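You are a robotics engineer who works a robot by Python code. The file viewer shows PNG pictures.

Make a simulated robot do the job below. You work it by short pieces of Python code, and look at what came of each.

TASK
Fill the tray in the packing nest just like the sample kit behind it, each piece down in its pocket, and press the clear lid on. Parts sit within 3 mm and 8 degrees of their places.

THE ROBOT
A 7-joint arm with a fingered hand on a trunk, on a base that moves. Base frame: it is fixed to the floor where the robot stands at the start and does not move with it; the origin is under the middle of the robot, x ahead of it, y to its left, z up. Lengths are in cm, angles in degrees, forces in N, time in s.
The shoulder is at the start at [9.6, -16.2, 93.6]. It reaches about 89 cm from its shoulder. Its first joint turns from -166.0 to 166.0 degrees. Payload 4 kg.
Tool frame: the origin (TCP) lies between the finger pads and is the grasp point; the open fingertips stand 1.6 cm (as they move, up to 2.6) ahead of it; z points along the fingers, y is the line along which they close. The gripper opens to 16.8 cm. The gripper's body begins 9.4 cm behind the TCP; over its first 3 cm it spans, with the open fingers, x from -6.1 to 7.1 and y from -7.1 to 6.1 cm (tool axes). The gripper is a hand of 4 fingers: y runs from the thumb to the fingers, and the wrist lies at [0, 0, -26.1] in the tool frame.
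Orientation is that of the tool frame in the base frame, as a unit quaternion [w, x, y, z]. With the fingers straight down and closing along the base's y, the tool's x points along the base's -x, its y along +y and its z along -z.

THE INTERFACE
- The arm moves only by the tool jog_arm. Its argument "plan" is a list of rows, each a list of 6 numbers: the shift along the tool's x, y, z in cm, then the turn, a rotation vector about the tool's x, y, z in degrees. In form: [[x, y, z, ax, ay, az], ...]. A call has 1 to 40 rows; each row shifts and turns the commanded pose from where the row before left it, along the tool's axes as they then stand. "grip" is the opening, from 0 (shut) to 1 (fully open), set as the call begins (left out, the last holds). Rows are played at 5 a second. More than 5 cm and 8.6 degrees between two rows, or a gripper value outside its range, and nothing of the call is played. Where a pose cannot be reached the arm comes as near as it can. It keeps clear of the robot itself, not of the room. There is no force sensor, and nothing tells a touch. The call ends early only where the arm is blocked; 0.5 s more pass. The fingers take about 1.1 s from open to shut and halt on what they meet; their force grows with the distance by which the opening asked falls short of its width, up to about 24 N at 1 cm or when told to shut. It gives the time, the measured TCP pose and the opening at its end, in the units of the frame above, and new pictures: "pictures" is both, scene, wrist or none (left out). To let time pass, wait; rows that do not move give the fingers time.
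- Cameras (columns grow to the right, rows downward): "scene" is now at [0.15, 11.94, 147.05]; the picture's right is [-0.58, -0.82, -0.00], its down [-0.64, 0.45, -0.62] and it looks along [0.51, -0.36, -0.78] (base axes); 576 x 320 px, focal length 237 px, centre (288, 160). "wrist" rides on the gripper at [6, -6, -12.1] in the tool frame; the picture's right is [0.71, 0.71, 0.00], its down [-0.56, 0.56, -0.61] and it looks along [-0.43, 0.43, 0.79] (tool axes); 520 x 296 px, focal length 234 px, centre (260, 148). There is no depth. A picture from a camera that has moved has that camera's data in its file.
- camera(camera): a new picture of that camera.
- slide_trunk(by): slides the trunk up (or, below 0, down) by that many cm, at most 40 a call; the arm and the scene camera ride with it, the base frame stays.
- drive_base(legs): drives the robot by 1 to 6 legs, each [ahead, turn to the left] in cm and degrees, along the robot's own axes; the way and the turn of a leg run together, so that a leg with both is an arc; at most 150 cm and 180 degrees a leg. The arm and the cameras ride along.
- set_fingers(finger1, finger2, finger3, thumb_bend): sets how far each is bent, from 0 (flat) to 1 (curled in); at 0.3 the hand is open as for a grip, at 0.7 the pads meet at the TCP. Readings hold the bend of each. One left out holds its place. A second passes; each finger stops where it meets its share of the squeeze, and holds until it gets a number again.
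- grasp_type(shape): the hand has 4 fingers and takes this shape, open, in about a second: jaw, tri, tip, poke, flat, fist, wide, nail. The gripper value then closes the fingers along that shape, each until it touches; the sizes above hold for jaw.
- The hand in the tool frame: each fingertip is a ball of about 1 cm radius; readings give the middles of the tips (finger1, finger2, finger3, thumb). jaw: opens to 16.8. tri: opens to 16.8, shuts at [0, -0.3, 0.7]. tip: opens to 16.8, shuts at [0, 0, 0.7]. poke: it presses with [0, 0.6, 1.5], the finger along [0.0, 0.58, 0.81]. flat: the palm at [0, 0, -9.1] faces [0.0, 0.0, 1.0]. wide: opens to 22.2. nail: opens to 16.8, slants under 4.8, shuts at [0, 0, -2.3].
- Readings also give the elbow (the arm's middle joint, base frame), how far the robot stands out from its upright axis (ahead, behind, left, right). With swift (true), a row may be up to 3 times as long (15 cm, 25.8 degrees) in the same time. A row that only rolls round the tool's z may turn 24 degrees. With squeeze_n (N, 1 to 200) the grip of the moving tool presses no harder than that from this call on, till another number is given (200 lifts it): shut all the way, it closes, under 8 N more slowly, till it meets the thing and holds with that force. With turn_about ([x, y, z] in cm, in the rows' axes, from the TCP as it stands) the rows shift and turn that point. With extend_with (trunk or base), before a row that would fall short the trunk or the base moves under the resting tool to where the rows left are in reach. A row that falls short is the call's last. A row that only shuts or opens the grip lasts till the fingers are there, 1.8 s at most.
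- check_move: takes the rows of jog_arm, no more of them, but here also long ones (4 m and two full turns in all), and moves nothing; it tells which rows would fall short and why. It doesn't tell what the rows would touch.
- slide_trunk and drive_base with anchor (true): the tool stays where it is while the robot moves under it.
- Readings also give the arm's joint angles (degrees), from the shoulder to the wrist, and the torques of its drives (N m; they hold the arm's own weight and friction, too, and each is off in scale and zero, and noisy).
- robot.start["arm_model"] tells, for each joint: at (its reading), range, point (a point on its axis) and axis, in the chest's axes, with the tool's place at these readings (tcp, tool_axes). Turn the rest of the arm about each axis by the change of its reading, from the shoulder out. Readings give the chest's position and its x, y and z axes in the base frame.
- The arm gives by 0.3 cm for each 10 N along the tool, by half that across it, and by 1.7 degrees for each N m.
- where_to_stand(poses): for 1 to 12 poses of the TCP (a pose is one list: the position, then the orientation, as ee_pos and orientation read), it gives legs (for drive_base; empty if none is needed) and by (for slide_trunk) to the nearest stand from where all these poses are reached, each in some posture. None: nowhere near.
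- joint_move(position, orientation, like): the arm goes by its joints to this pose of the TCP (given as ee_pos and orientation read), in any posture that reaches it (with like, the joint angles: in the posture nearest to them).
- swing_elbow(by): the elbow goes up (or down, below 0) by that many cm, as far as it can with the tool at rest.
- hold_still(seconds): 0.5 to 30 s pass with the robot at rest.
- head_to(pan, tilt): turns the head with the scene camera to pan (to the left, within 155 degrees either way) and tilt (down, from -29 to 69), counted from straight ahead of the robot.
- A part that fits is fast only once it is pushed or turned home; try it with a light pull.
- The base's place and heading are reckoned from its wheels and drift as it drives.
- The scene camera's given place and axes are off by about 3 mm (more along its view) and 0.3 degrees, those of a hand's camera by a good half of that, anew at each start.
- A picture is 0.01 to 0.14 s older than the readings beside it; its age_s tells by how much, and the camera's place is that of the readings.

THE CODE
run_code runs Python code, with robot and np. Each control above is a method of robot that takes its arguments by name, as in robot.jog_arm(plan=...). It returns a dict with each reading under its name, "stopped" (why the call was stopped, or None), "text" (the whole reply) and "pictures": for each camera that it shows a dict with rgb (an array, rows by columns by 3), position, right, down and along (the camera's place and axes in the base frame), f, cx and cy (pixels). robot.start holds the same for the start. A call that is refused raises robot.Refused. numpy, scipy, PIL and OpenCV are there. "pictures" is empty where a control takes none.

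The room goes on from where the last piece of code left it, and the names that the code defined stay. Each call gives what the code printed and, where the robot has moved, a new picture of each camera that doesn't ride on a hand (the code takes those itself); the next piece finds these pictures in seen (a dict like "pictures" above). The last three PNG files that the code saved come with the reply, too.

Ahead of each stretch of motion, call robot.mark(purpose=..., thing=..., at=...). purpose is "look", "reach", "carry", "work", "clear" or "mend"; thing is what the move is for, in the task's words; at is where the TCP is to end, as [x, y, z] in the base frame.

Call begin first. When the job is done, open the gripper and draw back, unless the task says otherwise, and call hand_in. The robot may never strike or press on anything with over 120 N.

Request:
begin()

```text
The code runs in /workdir/runs/start0.
clock: 0.0
ee_pos: [29.52, -25.09, 112.41]
orientation: [0.0, 0.001, 1.0, 0.0]
finger_gap: 16.81
shape: jaw
bend: [0.3, 0.3, 0.3, 0.3]
fingertips: [[9.34, -0.02, 0.65], [0.02, 9.29, 0.69], [-9.33, 0.01, 0.73], [-0.02, -9.34, 0.69]]
joint angles: [77.4, -53.8, -18.6, 93.6, 0.0, 105.0, -113.6]
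joint torques: [-0.29, 0.28, -5.03, -6.1, -0.04, 0.0, 0.0]
elbow: [5.11, -14.25, 127.63]
trunk travel left (down, up): [-50.0, 9.0]
robot x, y, heading: [-0.15, 0.2, 0.0]
stands out: [40.0, 25.5, 26.7, 35.4]
chest position: [-0.06, -0.04, 101.54]
chest axes: [[1.0, 0.0, 0.0], [0.0, 1.0, 0.0], [0.0, 0.0, 1.0]]
head pan, tilt: [-35.3, 51.7]
at 0 s; pictures: scene
```

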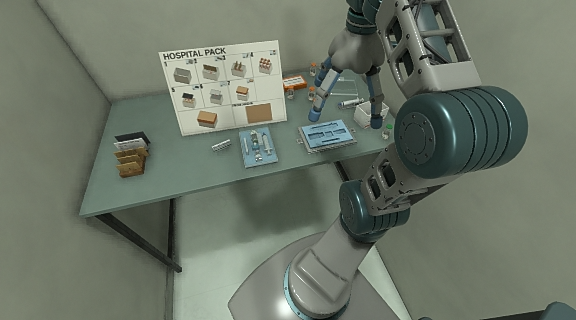

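```python
from PIL import Image
import cv2, json
print({k:v for k,v in robot.start.items() if k not in('pictures','text')})
def save(p,name,box=None,s=3):
    im=Image.fromarray(p['rgb'])
    if box: im=im.crop(box)
    im=im.resize((int(im.width*s),int(im.height*s)),Image.BICUBIC); im.save(name)
r=robot.camera(camera='scene'); S0=r['pictures']['scene']
print({k:v for k,v in S0.items() if k!='rgb'})
save(S0,'a.png',(190,40,420,190),6)
r=robot.camera(camera='wrist'); W0=r['pictures']['wrist']
print({k:v for k,v in W0.items() if k!='rgb'})
save(W0,'b.png',None,3)
```

```text
{'stopped': None, 'clock': 0.0, 'ee_pos': [29.52, -25.09, 112.41], 'orientation': [0.0, 0.001, 1.0, 0.0], 'finger_gap': 16.81, 'shape': 'jaw', 'bend': [0.3, 0.3, 0.3, 0.3], 'fingertips': [[9.34, -0.02, 0.65], [0.02, 9.29, 0.69], [-9.33, 0.01, 0.73], [-0.02, -9.34, 0.69]], 'joint angles': [77.4, -53.8, -18.6, 93.6, 0.0, 105.0, -113.6], 'joint torques': [-0.29, 0.28, -5.03, -6.1, -0.04, 0.0, 0.0], 'elbow': [5.11, -14.25, 127.63], 'trunk travel left (down, up)': [-50.0, 9.0], 'robot x, y, heading': [-0.15, 0.2, 0.0], 'stands out': [40.0, 25.5, 26.7, 35.4], 'chest position': [-0.06, -0.04, 101.54], 'chest axes': [[1.0, 0.0, 0.0], [0.0, 1.0, 0.0], [0.0, 0.0, 1.0]], 'head pan, tilt': [-35.3, 51.7], 'arm_model': {'at': [77.44, -53.79, -18.62, 93.6, -0.03, 105.02, -113.63], 'range': [[-164.0, 164.0], [-135.0, 135.0], [-84.0, 118.0], [2.0, 147.0], [-84.0, 84.0], [-115.0, 115.0], [-172.0, 172.0]], 'point': [[6.0, 0.0, -15.97], [9.61, -16.2, -7.97], [9.61, -16.2, 0.01], [5.07, -14.21, 26.01], [22.93, -22.03, 34.96], [29.55, -24.93, 36.9], [29.55, -24.93, 29.9]], 'axis': [[0.0, 0.0, -1.0], [0.0, 0.0, -1.0], [0.4012, 0.916, -0.0001], [0.4012, 0.916, -0.0001], [0.2372, -0.104, -0.9659], [0.4007, 0.9162, -0.0002], [-0.0001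, -0.0001, -1.0]], 'slides': [False, False, False, False, False, False, False], 'tcp': [29.55, -24.93, 10.82], 'tool_axes': [[-1.0, 0.0, 0.0001], [0.0, 1.0, -0.0001], [-0.0001, -0.0001, -1.0]]}}
{'position': array([  0.15,  11.94, 147.05]), 'right': array([-5.783e-01, -8.158e-01, -1.000e-04]), 'down': array([-0.6401,  0.4538, -0.6199]), 'along': array([ 0.5058, -0.3585, -0.7846]), 'f': 236.6, 'cx': 288.0, 'cy': 160.0, 'age_s': 0.025}
{'position': array([ 23.49, -31.06, 124.37]), 'right': array([-0.7077,  0.7065, -0.0016]), 'down': array([0.5571, 0.5594, 0.6138]), 'along': array([ 0.4346,  0.4335, -0.7895]), 'f': 234.0, 'cx': 260.0, 'cy': 148.0, 'age_s': 0.043}
at 0 s; pictures: a.png, b.png
```

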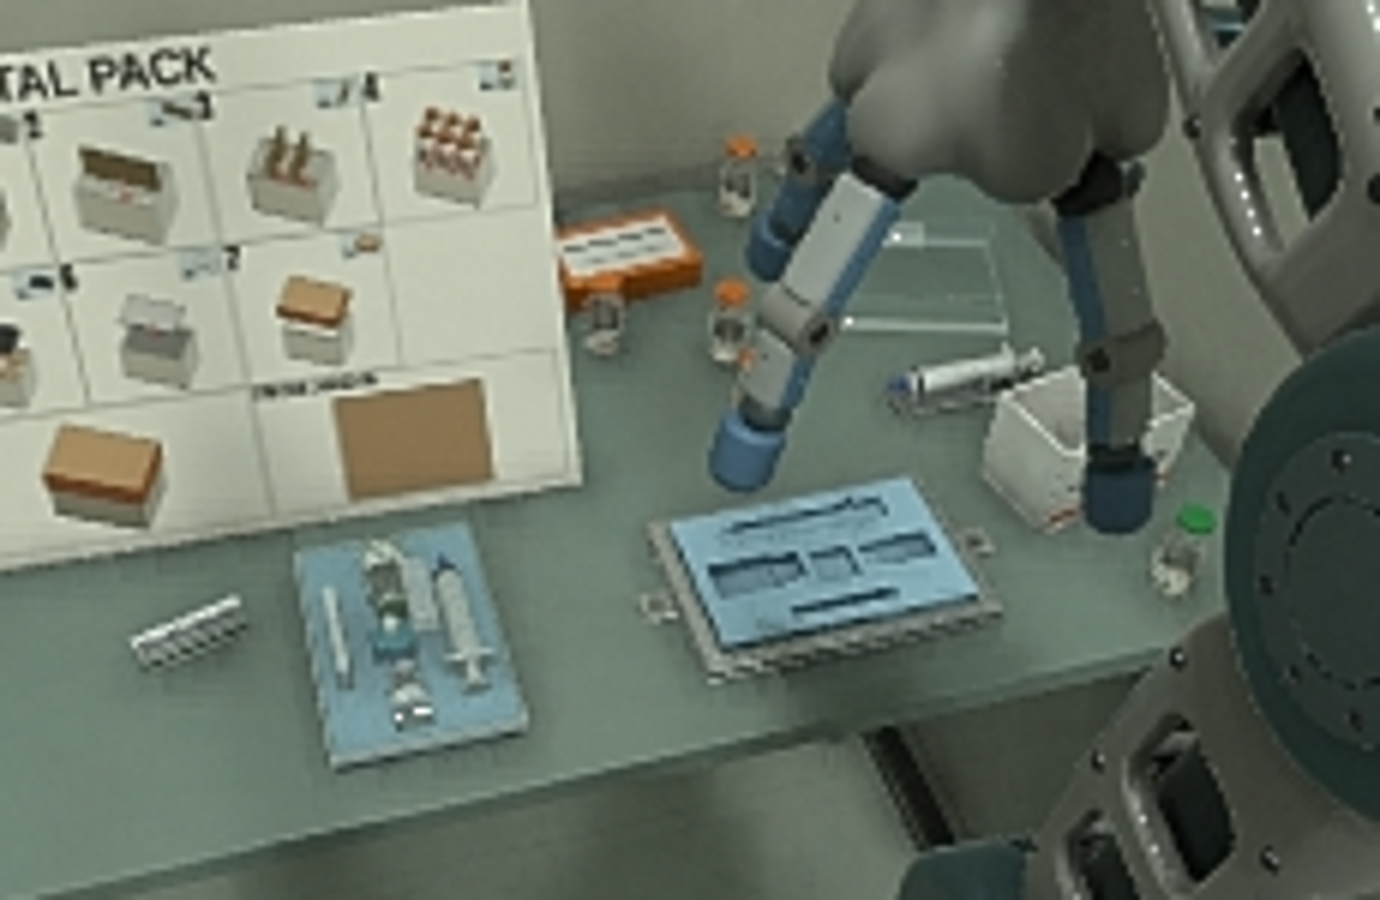

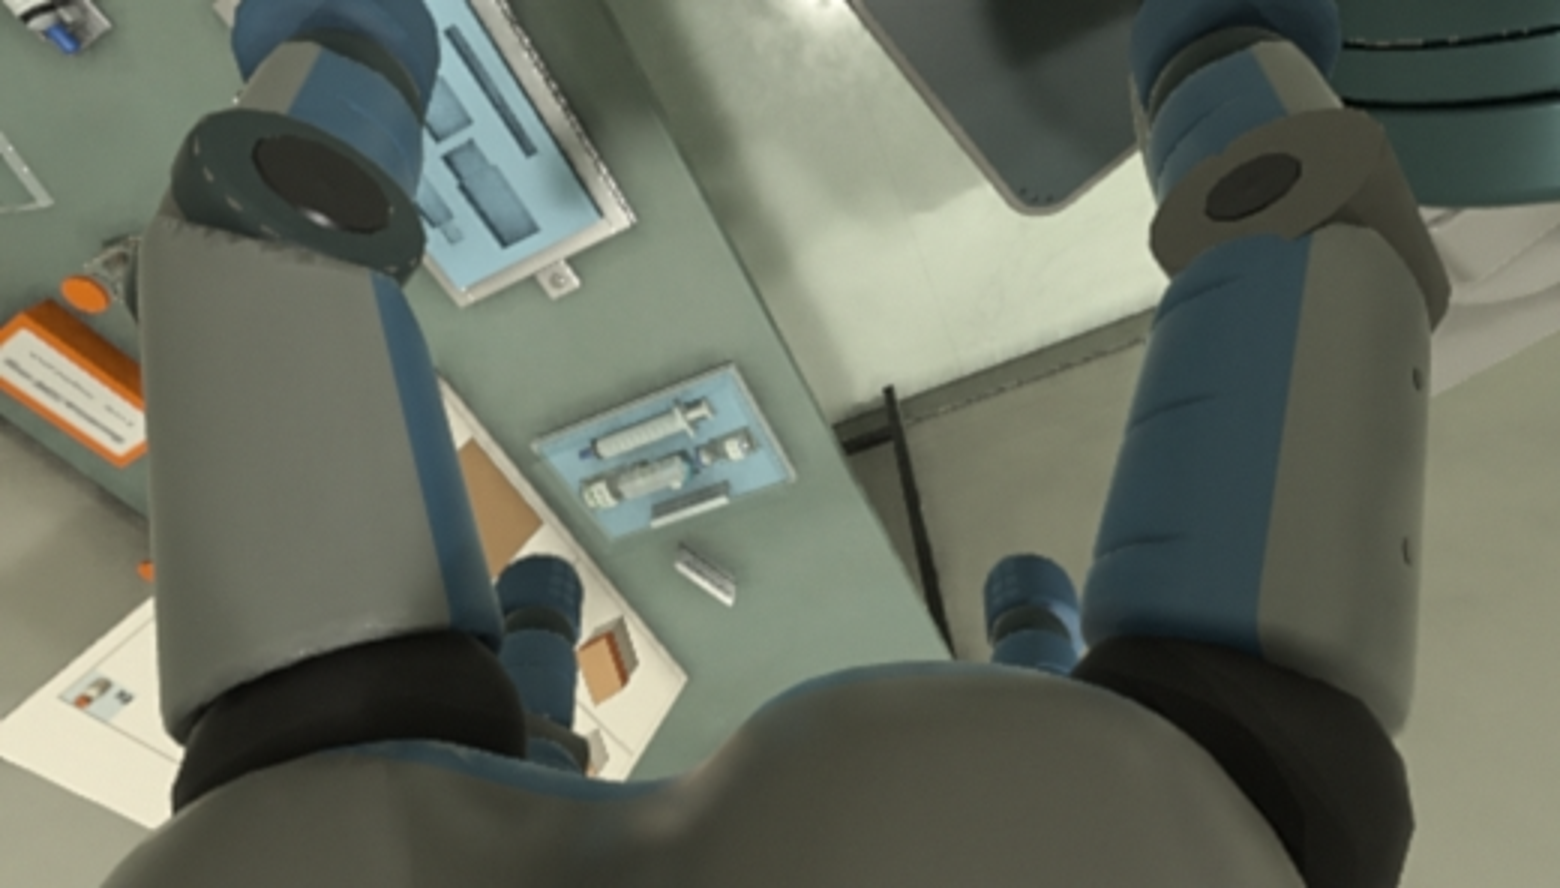

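```python
def ray(p,u,v):
    d=p['along']+p['right']*(u-p['cx'])/p['f']+p['down']*(v-p['cy'])/p['f']
    return np.array(p['position'],float),d/np.linalg.norm(d)
def onz(p,u,v,z):
    o,d=ray(p,u,v); return o+d*(z-o[2])/d[2]
def proj(p,X):
    d=np.array(X,float)-p['position']; z=d@p['along']
    return np.array([p['cx']+p['f']*(d@p['right'])/z,p['cy']+p['f']*(d@p['down'])/z]).T
def tri(*obs):
    A=np.zeros((3,3));b=np.zeros(3)
    for p,u,v in obs:
        o,d=ray(p,u,v);M=np.eye(3)-np.outer(d,d);A+=M;b+=M@o
    X=np.linalg.solve(A,b)
    return X.round(2),[np.round(proj(p,X)-[u,v],1).tolist() for p,u,v in obs]
for a,b in [((295,540),(608,540)),((468,525),(533,445)),((528,715),(733,365)),((332,755),(795,480)),((657,605),(557,278)),((730,293),(85,293))]:
    print(tri((S0,190+a[0]/6-.5,40+a[1]/6-.5),(W0,b[0]/3-.5,b[1]/3-.5)))
save(S0,'a.png',(230,120,290,175),20)
save(W0,'b.png',(170,110,275,210),12)
save(S0,'c.png',(275,55,405,165),11)
```

```text
(array([ 65.19, -10.82,  81.87]), [[0.5, 0.8], [-0.8, 1.3]])
(array([ 60.82, -21.09,  81.37]), [[0.0, 0.0], [-0.0, 0.1]])
(array([ 44.47, -15.14,  81.93]), [[0.5, 0.5], [-0.5, 1.0]])
(array([48.79, -4.37, 81.76]), [[0.2, 0.3], [-0.3, 0.5]])
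(array([ 48.44, -27.55,  80.35]), [[0.2, 0.2], [-0.2, 0.5]])
(array([ 66.55, -47.54,  85.37]), [[0.0, 0.1], [-0.1, 0.2]])
at 0 s; pictures: a.png, b.png, c.png
```

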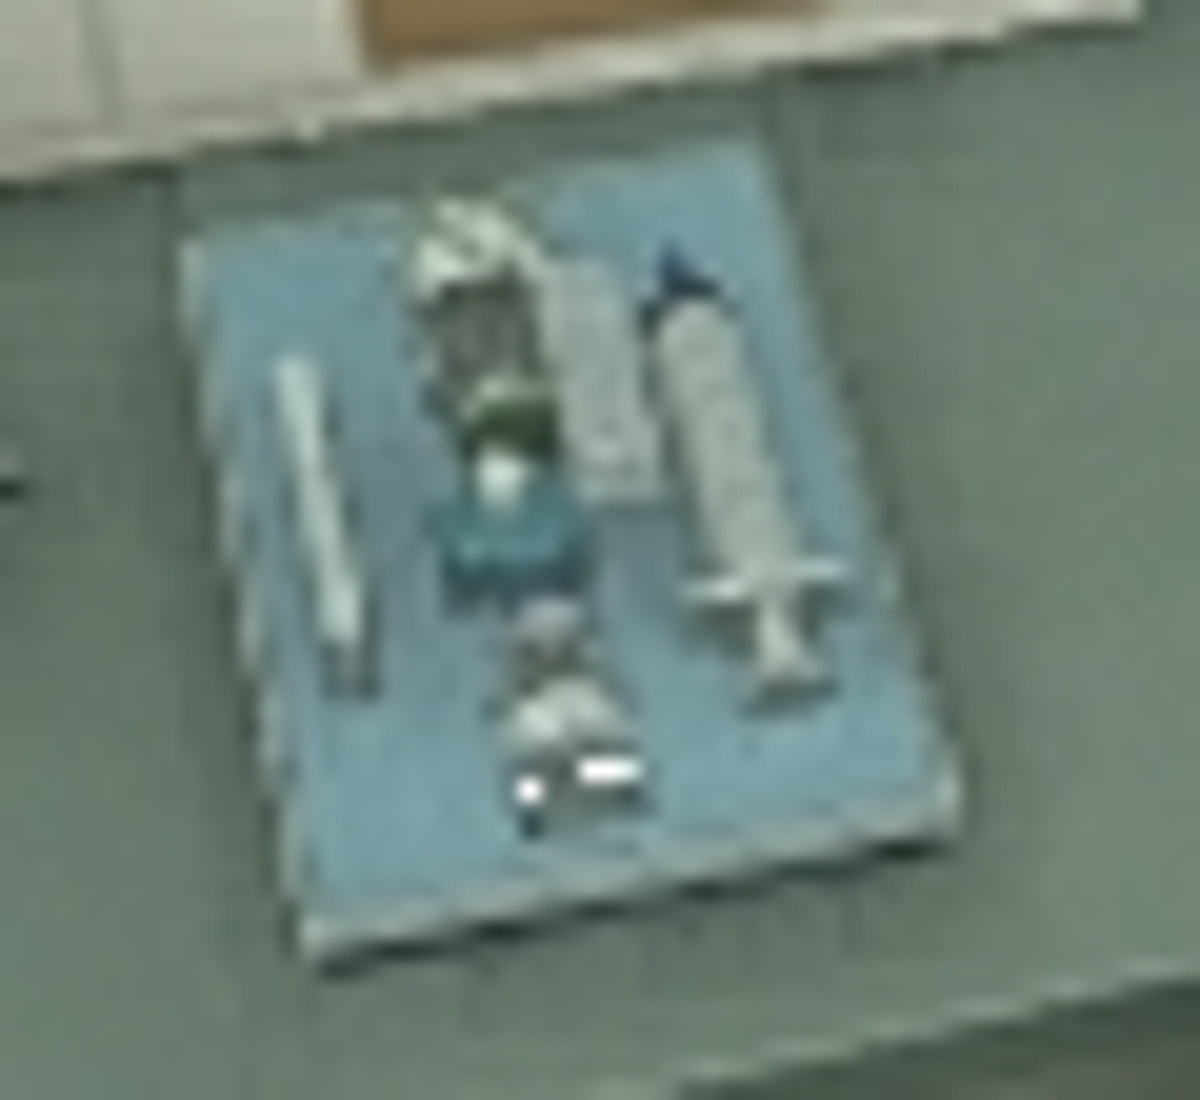

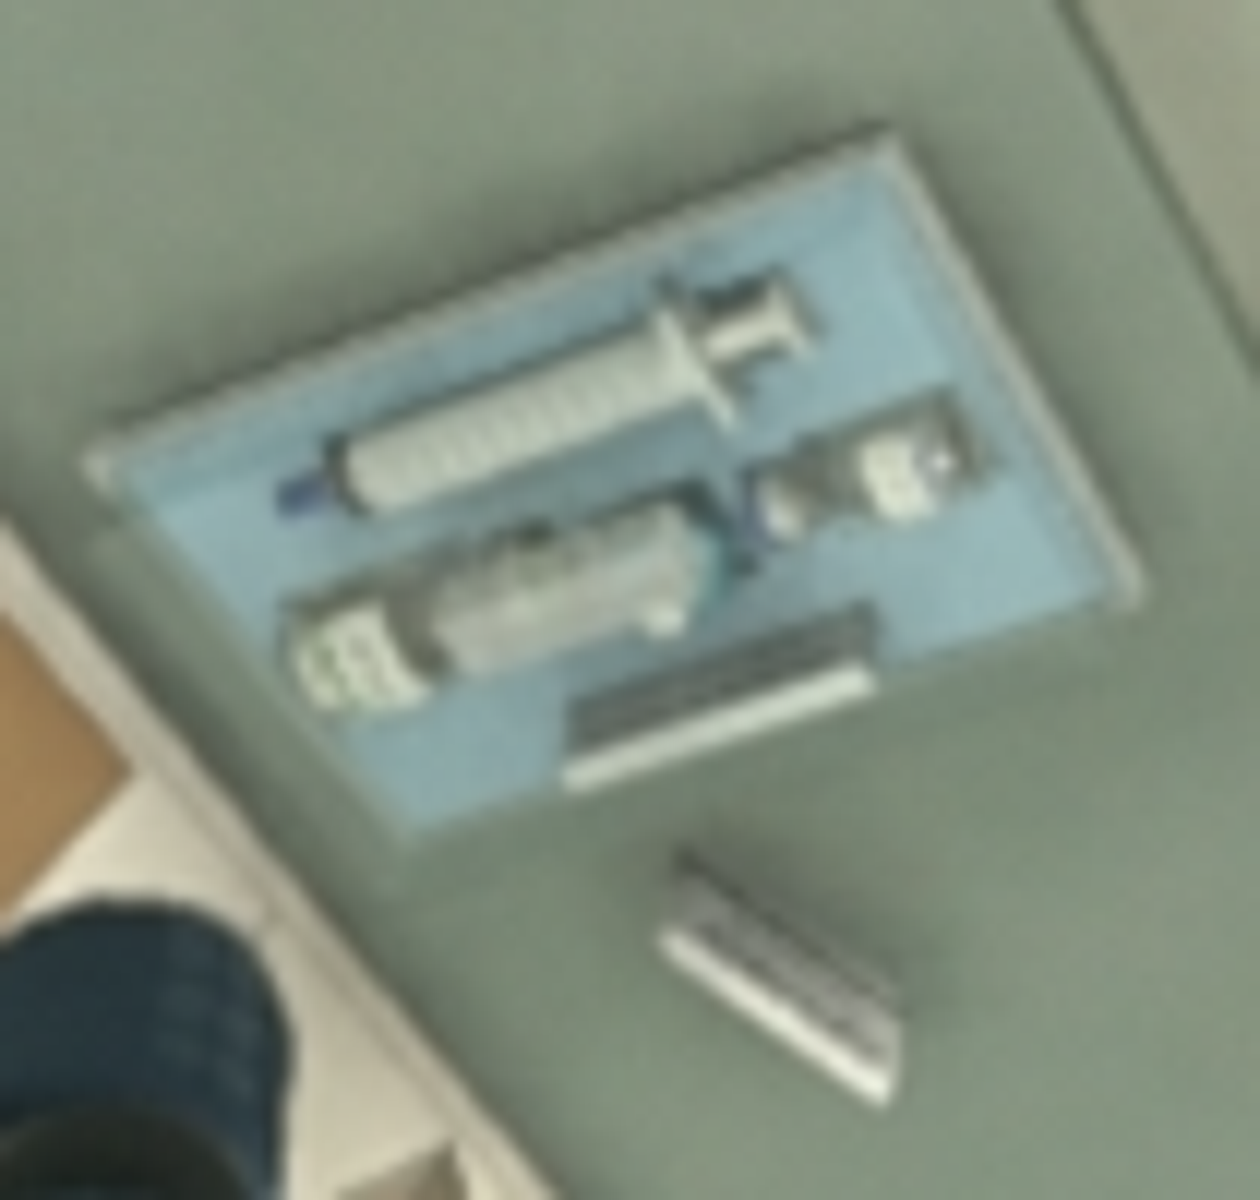

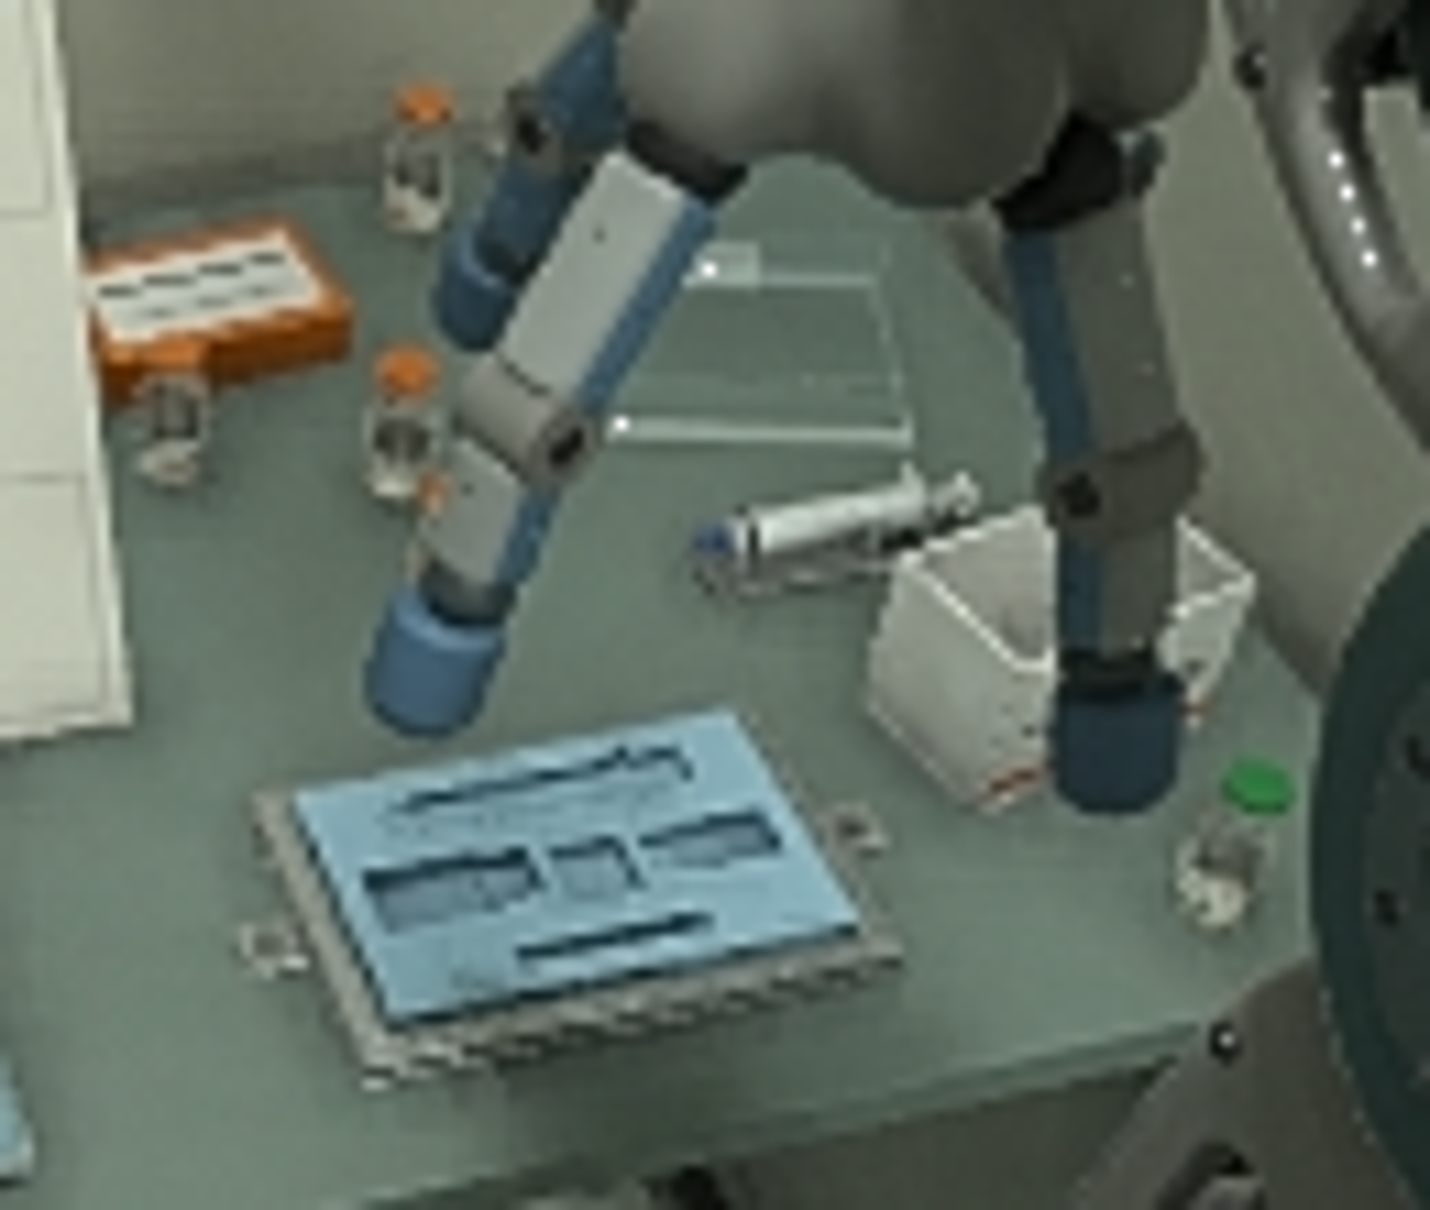

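```python
def c2(u,v): return (275+u/11-.5,55+v/11-.5)
for n,uv,z in [('trayFL',(297,793),82),('trayFR',(730,708),82),('trayNR',(858,920),82),('trayNL',(392,1022),82),('green',(1210,905),80),('greencap',(1260,785),85.5),('syr tip',(700,545),82),('syr end',(965,495),82),('lid NR',(910,440),80),('lid FR',(880,280),80),('lid NL',(600,435),80),('bin',(875,705),80),('bin',(975,805),80),('bin',(1200,720),80),('or1',(395,485),80),('or2',(165,470),80),('or3',(415,220),80),('or4',(430,490),85),('edge',(400,1195),80),('edge',(1200,1020),80),('edgeR',(1310,720),80),('edgeR',(940,230),80)]:
    print(n,onz(S0,*c2(*uv),z).round(1))
def topmap(p,x0,x1,y0,y1,z,s=12,name=None,grid=5):
    # image: up=+x, left=+y
    H=int((x1-x0)*s);W=int((y1-y0)*s)
    xs=x1-(np.arange(H)+.5)/s; ys=y1-(np.arange(W)+.5)/s
    X,Y=np.meshgrid(xs,ys,indexing='ij')
    P=np.stack([X,Y,np.full_like(X,z)],-1).reshape(-1,3)
    uv=proj(p,P).reshape(H,W,2).astype(np.float32)
    im=cv2.remap(p['rgb'],uv[...,0],uv[...,1],cv2.INTER_CUBIC)
    if grid:
        for x in np.arange(np.ceil(x0/grid)*grid,x1,grid):
            r=int((x1-x)*s); cv2.line(im,(0,r),(12,r),(255,255,0),1); cv2.putText(im,'%g'%x,(14,r+4),0,0.45,(255,255,0),1)
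            for y in np.arange(np.ceil(y0/grid)*grid,y1,grid):
                cv2.circle(im,(int((y1-y)*s),r),1,(255,0,0),-1)
        for y in np.arange(np.ceil(y0/grid)*grid,y1,grid):
            c=int((y1-y)*s); cv2.line(im,(c,0),(c,12),(255,255,0),1); cv2.putText(im,'%g'%y,(c-12,26),0,0.45,(255,255,0),1)
    if name: Image.fromarray(im).save(name)
    return im
topmap(S0,15,100,-80,45,80,11,'a.png')
save(S0,'b.png',(90,30,300,200),6)
```

```text
trayFL [ 52.7 -31.8  82. ]
trayFR [ 47.  -47.6  82. ]
trayNR [ 36.6 -43.8  82. ]
trayNL [ 42.2 -27.8  82. ]
green [ 31.  -56.2  80. ]
greencap [ 31.2 -56.4  85.5]
syr tip [ 54.7 -53.2  82. ]
syr end [ 50.9 -64.   82. ]
lid NR [ 56.3 -67.1  80. ]
lid FR [ 65.4 -74.5  80. ]
lid NL [ 64.1 -56.7  80. ]
bin [ 45.4 -54.1  80. ]
bin [ 39.4 -53.2  80. ]
bin [ 37.7 -63.5  80. ]
or1 [ 66.5 -47.6  80. ]
or2 [ 72.8 -40.4  80. ]
or3 [ 81.2 -60.5  80. ]
or4 [ 60.5 -44.   85. ]
edge [ 37.5 -24.5  80. ]
edge [ 27.5 -51.7  80. ]
edgeR [ 35.3 -66.9  80. ]
edgeR [ 66.7 -79.6  80. ]
at 0 s; pictures: a.png, b.png
```

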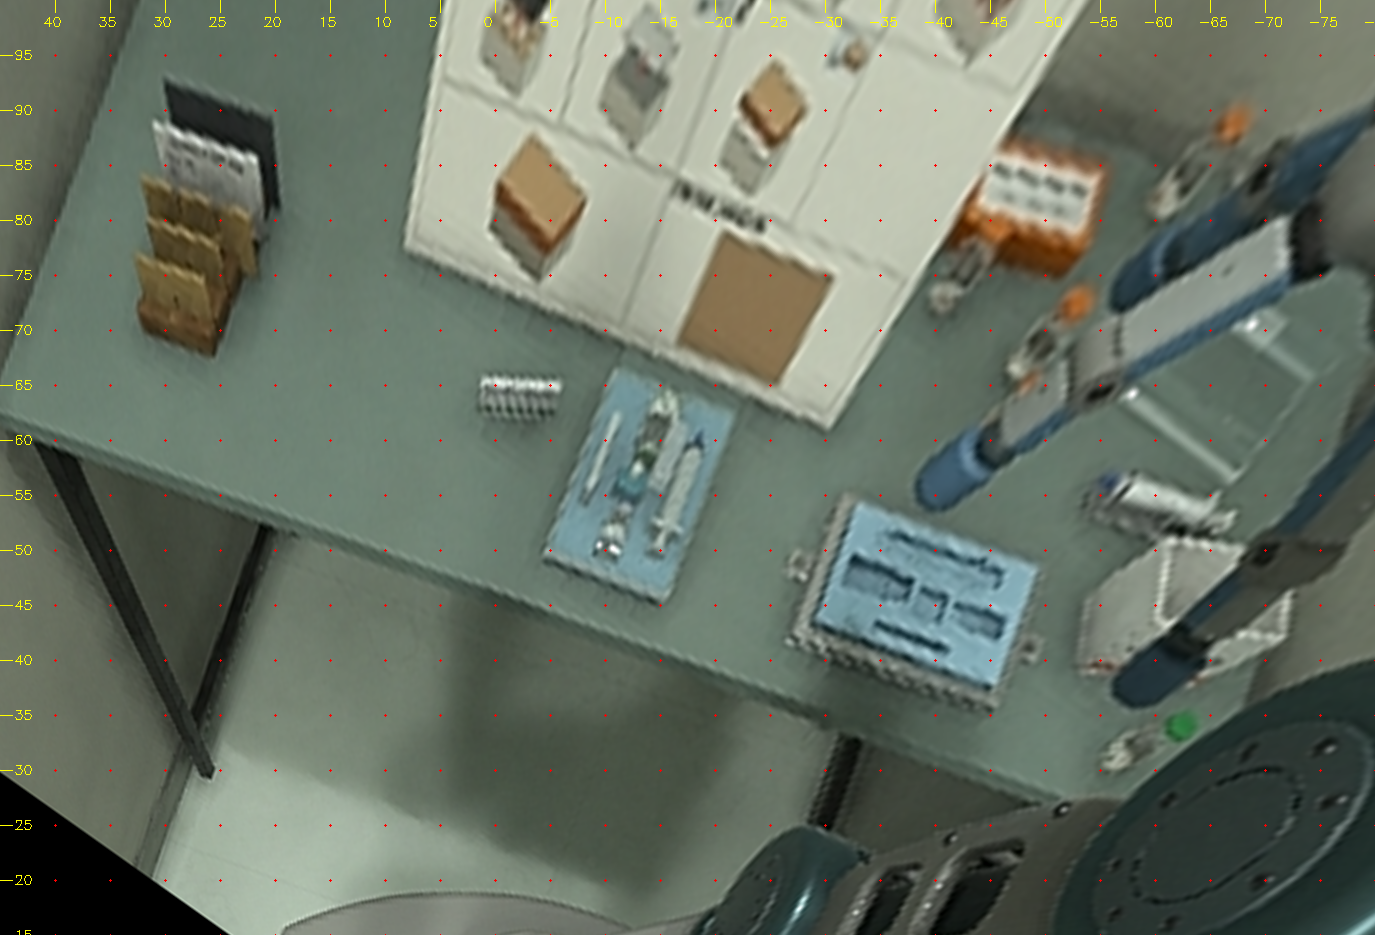

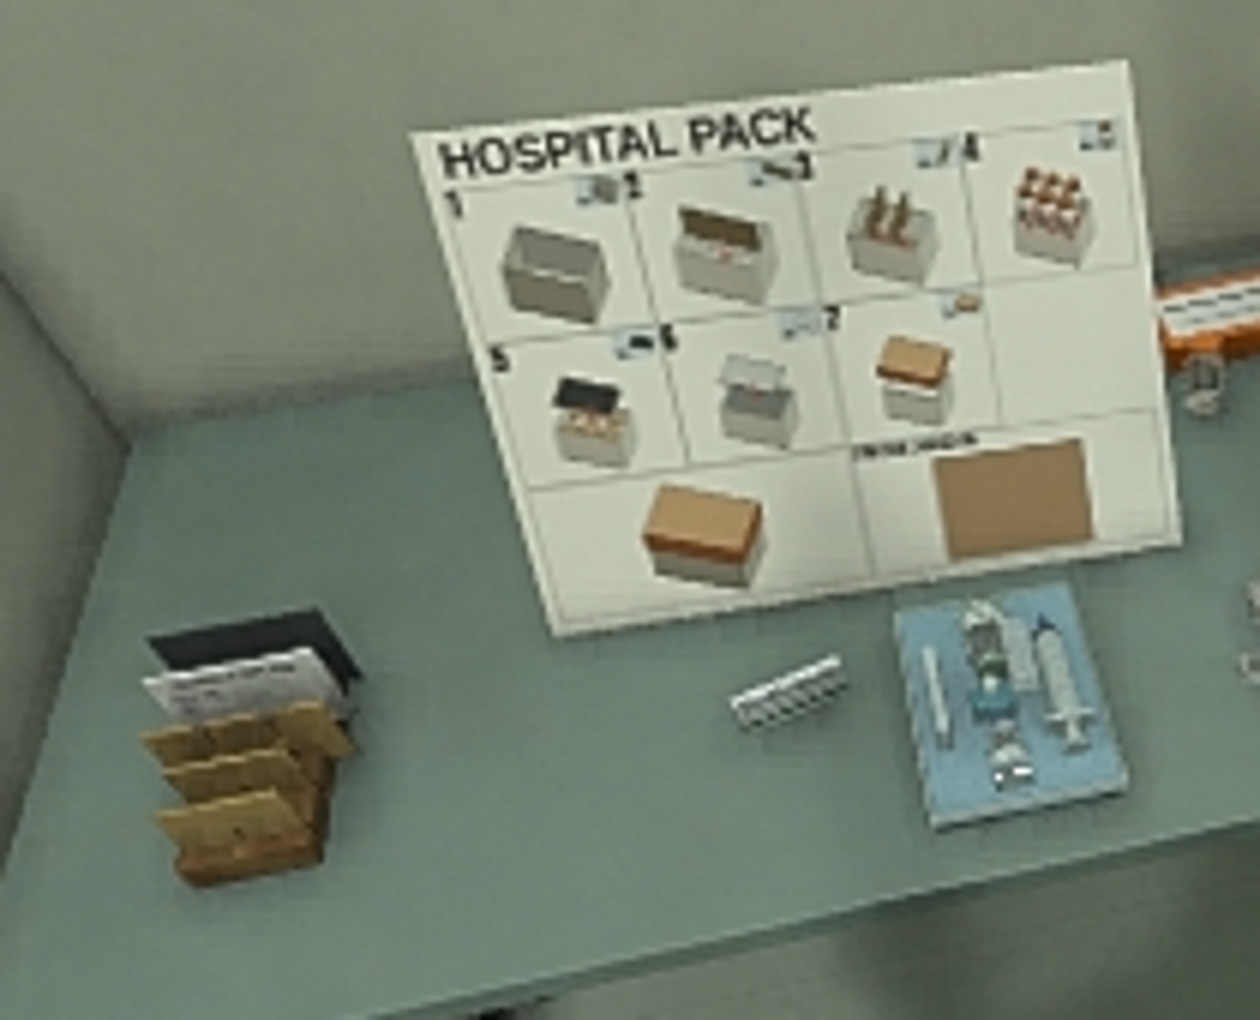

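```python
from scipy.spatial.transform import Rotation as Rot, Slerp
def q2R(q): return Rot.from_quat([q[1],q[2],q[3],q[0]])
def R2q(R): q=R.as_quat(); return [q[3],q[0],q[1],q[2]]
RD=Rot.from_matrix(np.diag([-1.,1,-1]))
def down(yaw,tilt=0,roll=0): return Rot.from_euler('z',yaw,degrees=True)*RD*Rot.from_euler('y',tilt,degrees=True)*Rot.from_euler('x',roll,degrees=True)
class St: pass
st=St(); st.p=np.array(robot.start['ee_pos']); st.R=q2R(robot.start['orientation']); st.last=robot.start
def rows_to(wps,step=4.5,astep=8.0,p=None,R=None):
    p=st.p.copy() if p is None else np.array(p,float); R=st.R if R is None else R; rows=[]
    for w in wps:
        P=np.array(w[0],float); Q=w[1] if len(w)>1 and w[1] is not None else R
        s=w[2] if len(w)>2 else step
        rv=(R.inv()*Q).as_rotvec(degrees=True)
        n=int(max(1,np.ceil(np.linalg.norm(P-p)/s-1e-6),np.ceil(np.linalg.norm(rv)/astep-1e-6)))
        dp=(P-p)/n
        for i in range(n):
            rows.append([*R.inv().apply(dp),*(rv/n)]); R=R*Rot.from_rotvec(rv/n,degrees=True); p=p+dp
    return [[float(x) for x in r] for r in rows],p,R
def show(r):
    st.last=r
    print('t',r['clock'],'pos',r['ee_pos'],'dpos',np.round(np.array(r['ee_pos'])-st.p,2),'drot',np.round((q2R(r['orientation'])*st.R.inv()).as_rotvec(degrees=True),1),'gap',r['finger_gap'],'stopped',r['stopped'])
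    print('  joints',r['joint angles'],'tq',r['joint torques'],'tips',r['fingertips'],'bend',r['bend'])
def go(wps,step=4.5,astep=8.0,pad=0,**kw):
    rows,p,R=rows_to(wps,step,astep); rows+=[[0]*6]*pad
    r=robot.jog_arm(plan=rows,**kw); st.p,st.R=p,R; show(r)
    if r['stopped']: print(r['text'])
    return r
def chk(wps,step=4.5,astep=8.0):
    rows,p,R=rows_to(wps,step,astep); r=robot.check_move(plan=rows); print(len(rows),r['text']); return r
def cam(n): return robot.camera(camera=n)['pictures'][n]
chk([([48,-20,93],down(0))])
for uv in [(372,250),(402,295),(360,258)]: print(onz(S0,*uv,0).round(1))
robot.mark(purpose='look',thing='sample kit',at=[48,-20,93])
r=go([([48,-20,93],down(0))])
W1=cam('wrist');S1=cam('scene')
save(W1,'a.png',None,3); save(S1,'b.png',(250,40,450,190),7)
```

```text
7 every row is in reach
fingertips at the last pose, as now bent (base frame): [[38.7, -19.8, 92.3], [48.0, -10.5, 92.3], [57.3, -19.8, 92.3], [48.0, -29.1, 92.3]]
[  8.4 -56.6   0. ]
[-17.7 -51.7   0. ]
[  9.3 -47.2   0. ]
t 1.9 pos [48.28, -19.59, 93.14] dpos [0.28 0.41 0.14] drot [-0.1  0.2 -0. ] gap 16.81 stopped None
  joints [60.7, -52.1, 7.2, 105.9, 0.0, 67.2, -98.7] tq [-0.07, -0.44, -12.46, -6.16, 0.08, -0.05, 0.03] tips [[9.34, -0.02, 0.65], [0.02, 9.29, 0.69], [-9.33, 0.01, 0.73], [-0.02, -9.34, 0.69]] bend [0.3, 0.3, 0.3, 0.3]
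at 2 s; pictures: scene, a.png, b.png
```

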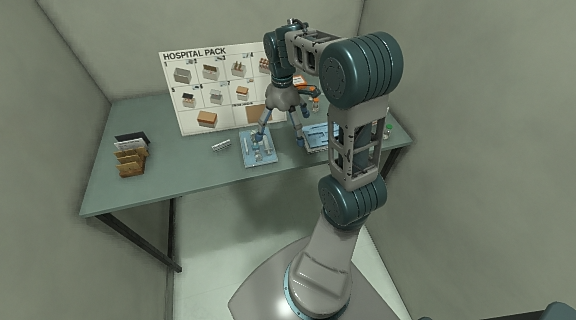

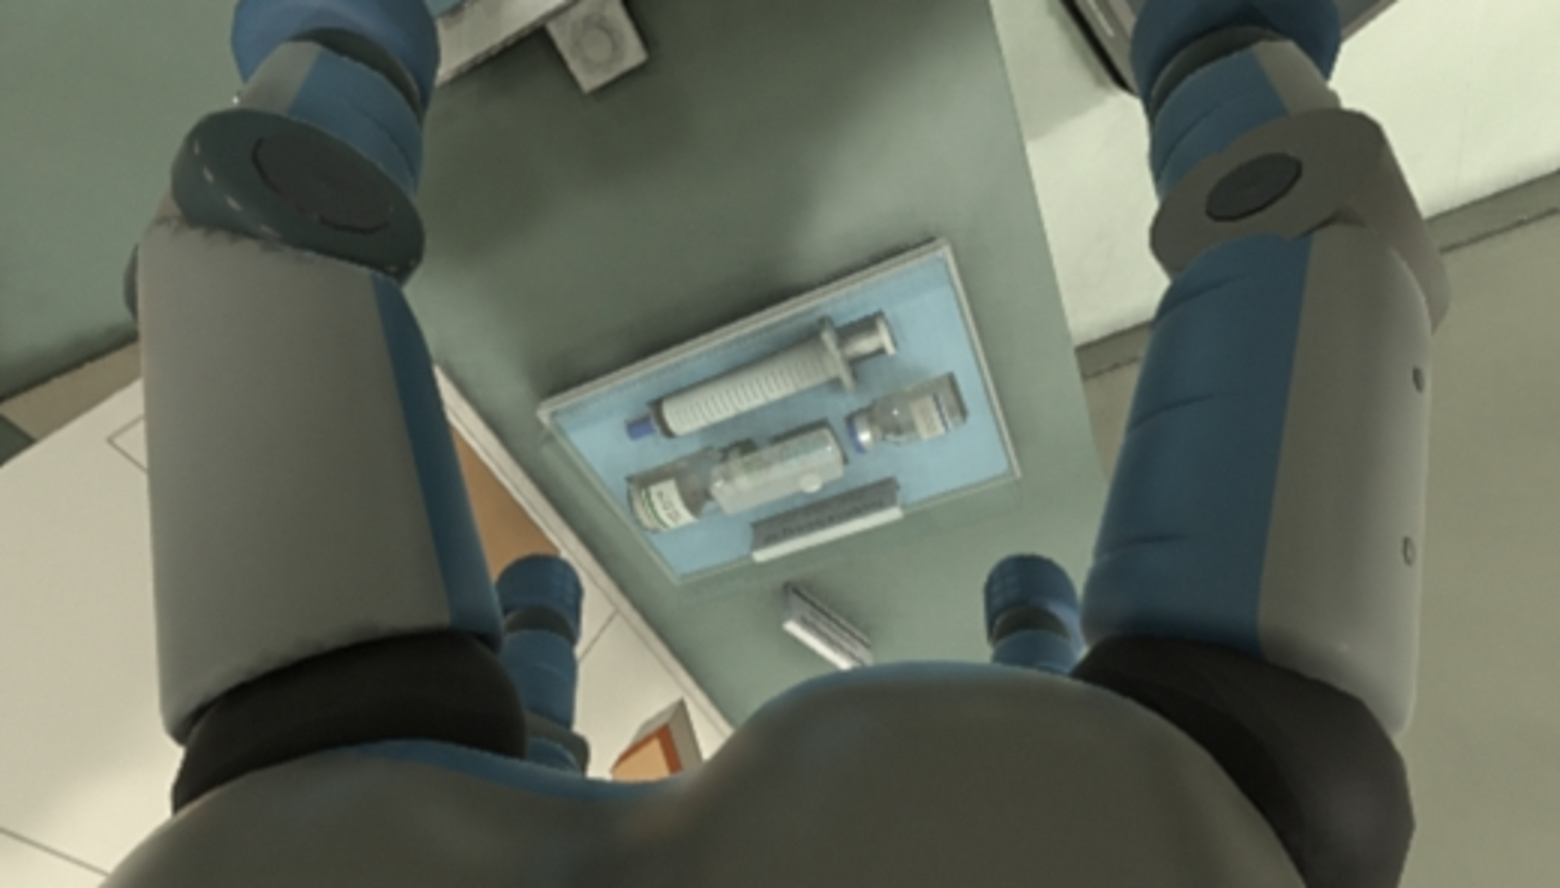

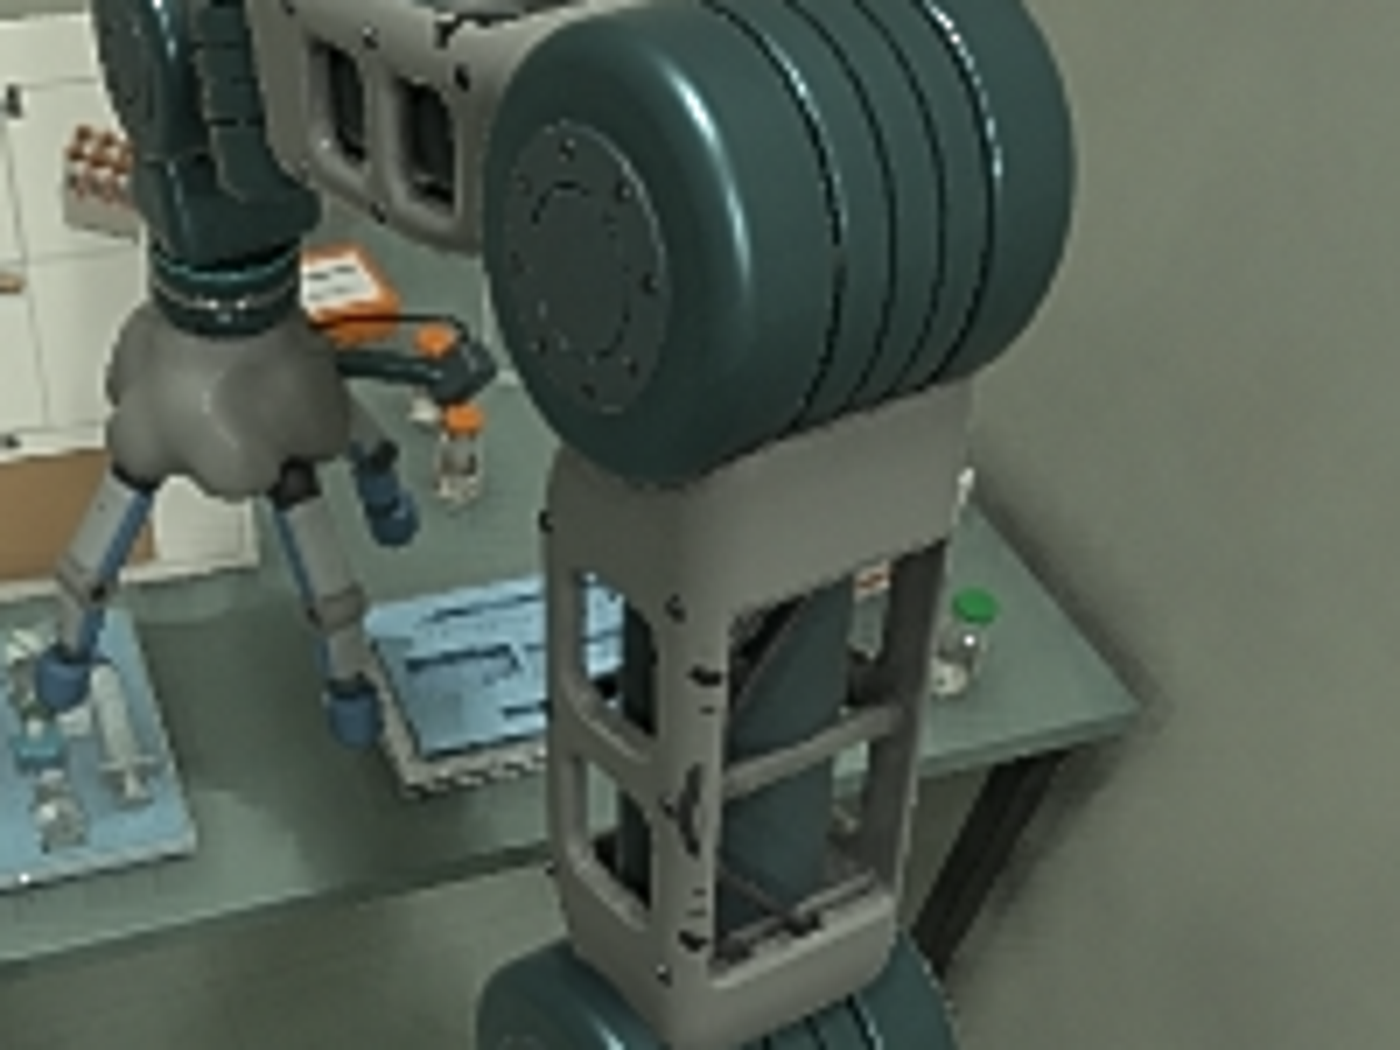

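```python
save(W1,'a.png',(170,70,350,225),8)
save(S1,'b.png',(230,120,290,175),18)
save(W0,'c.png',(0,0,220,200),6)
```

```text
at 2 s; pictures: a.png, b.png, c.png
```

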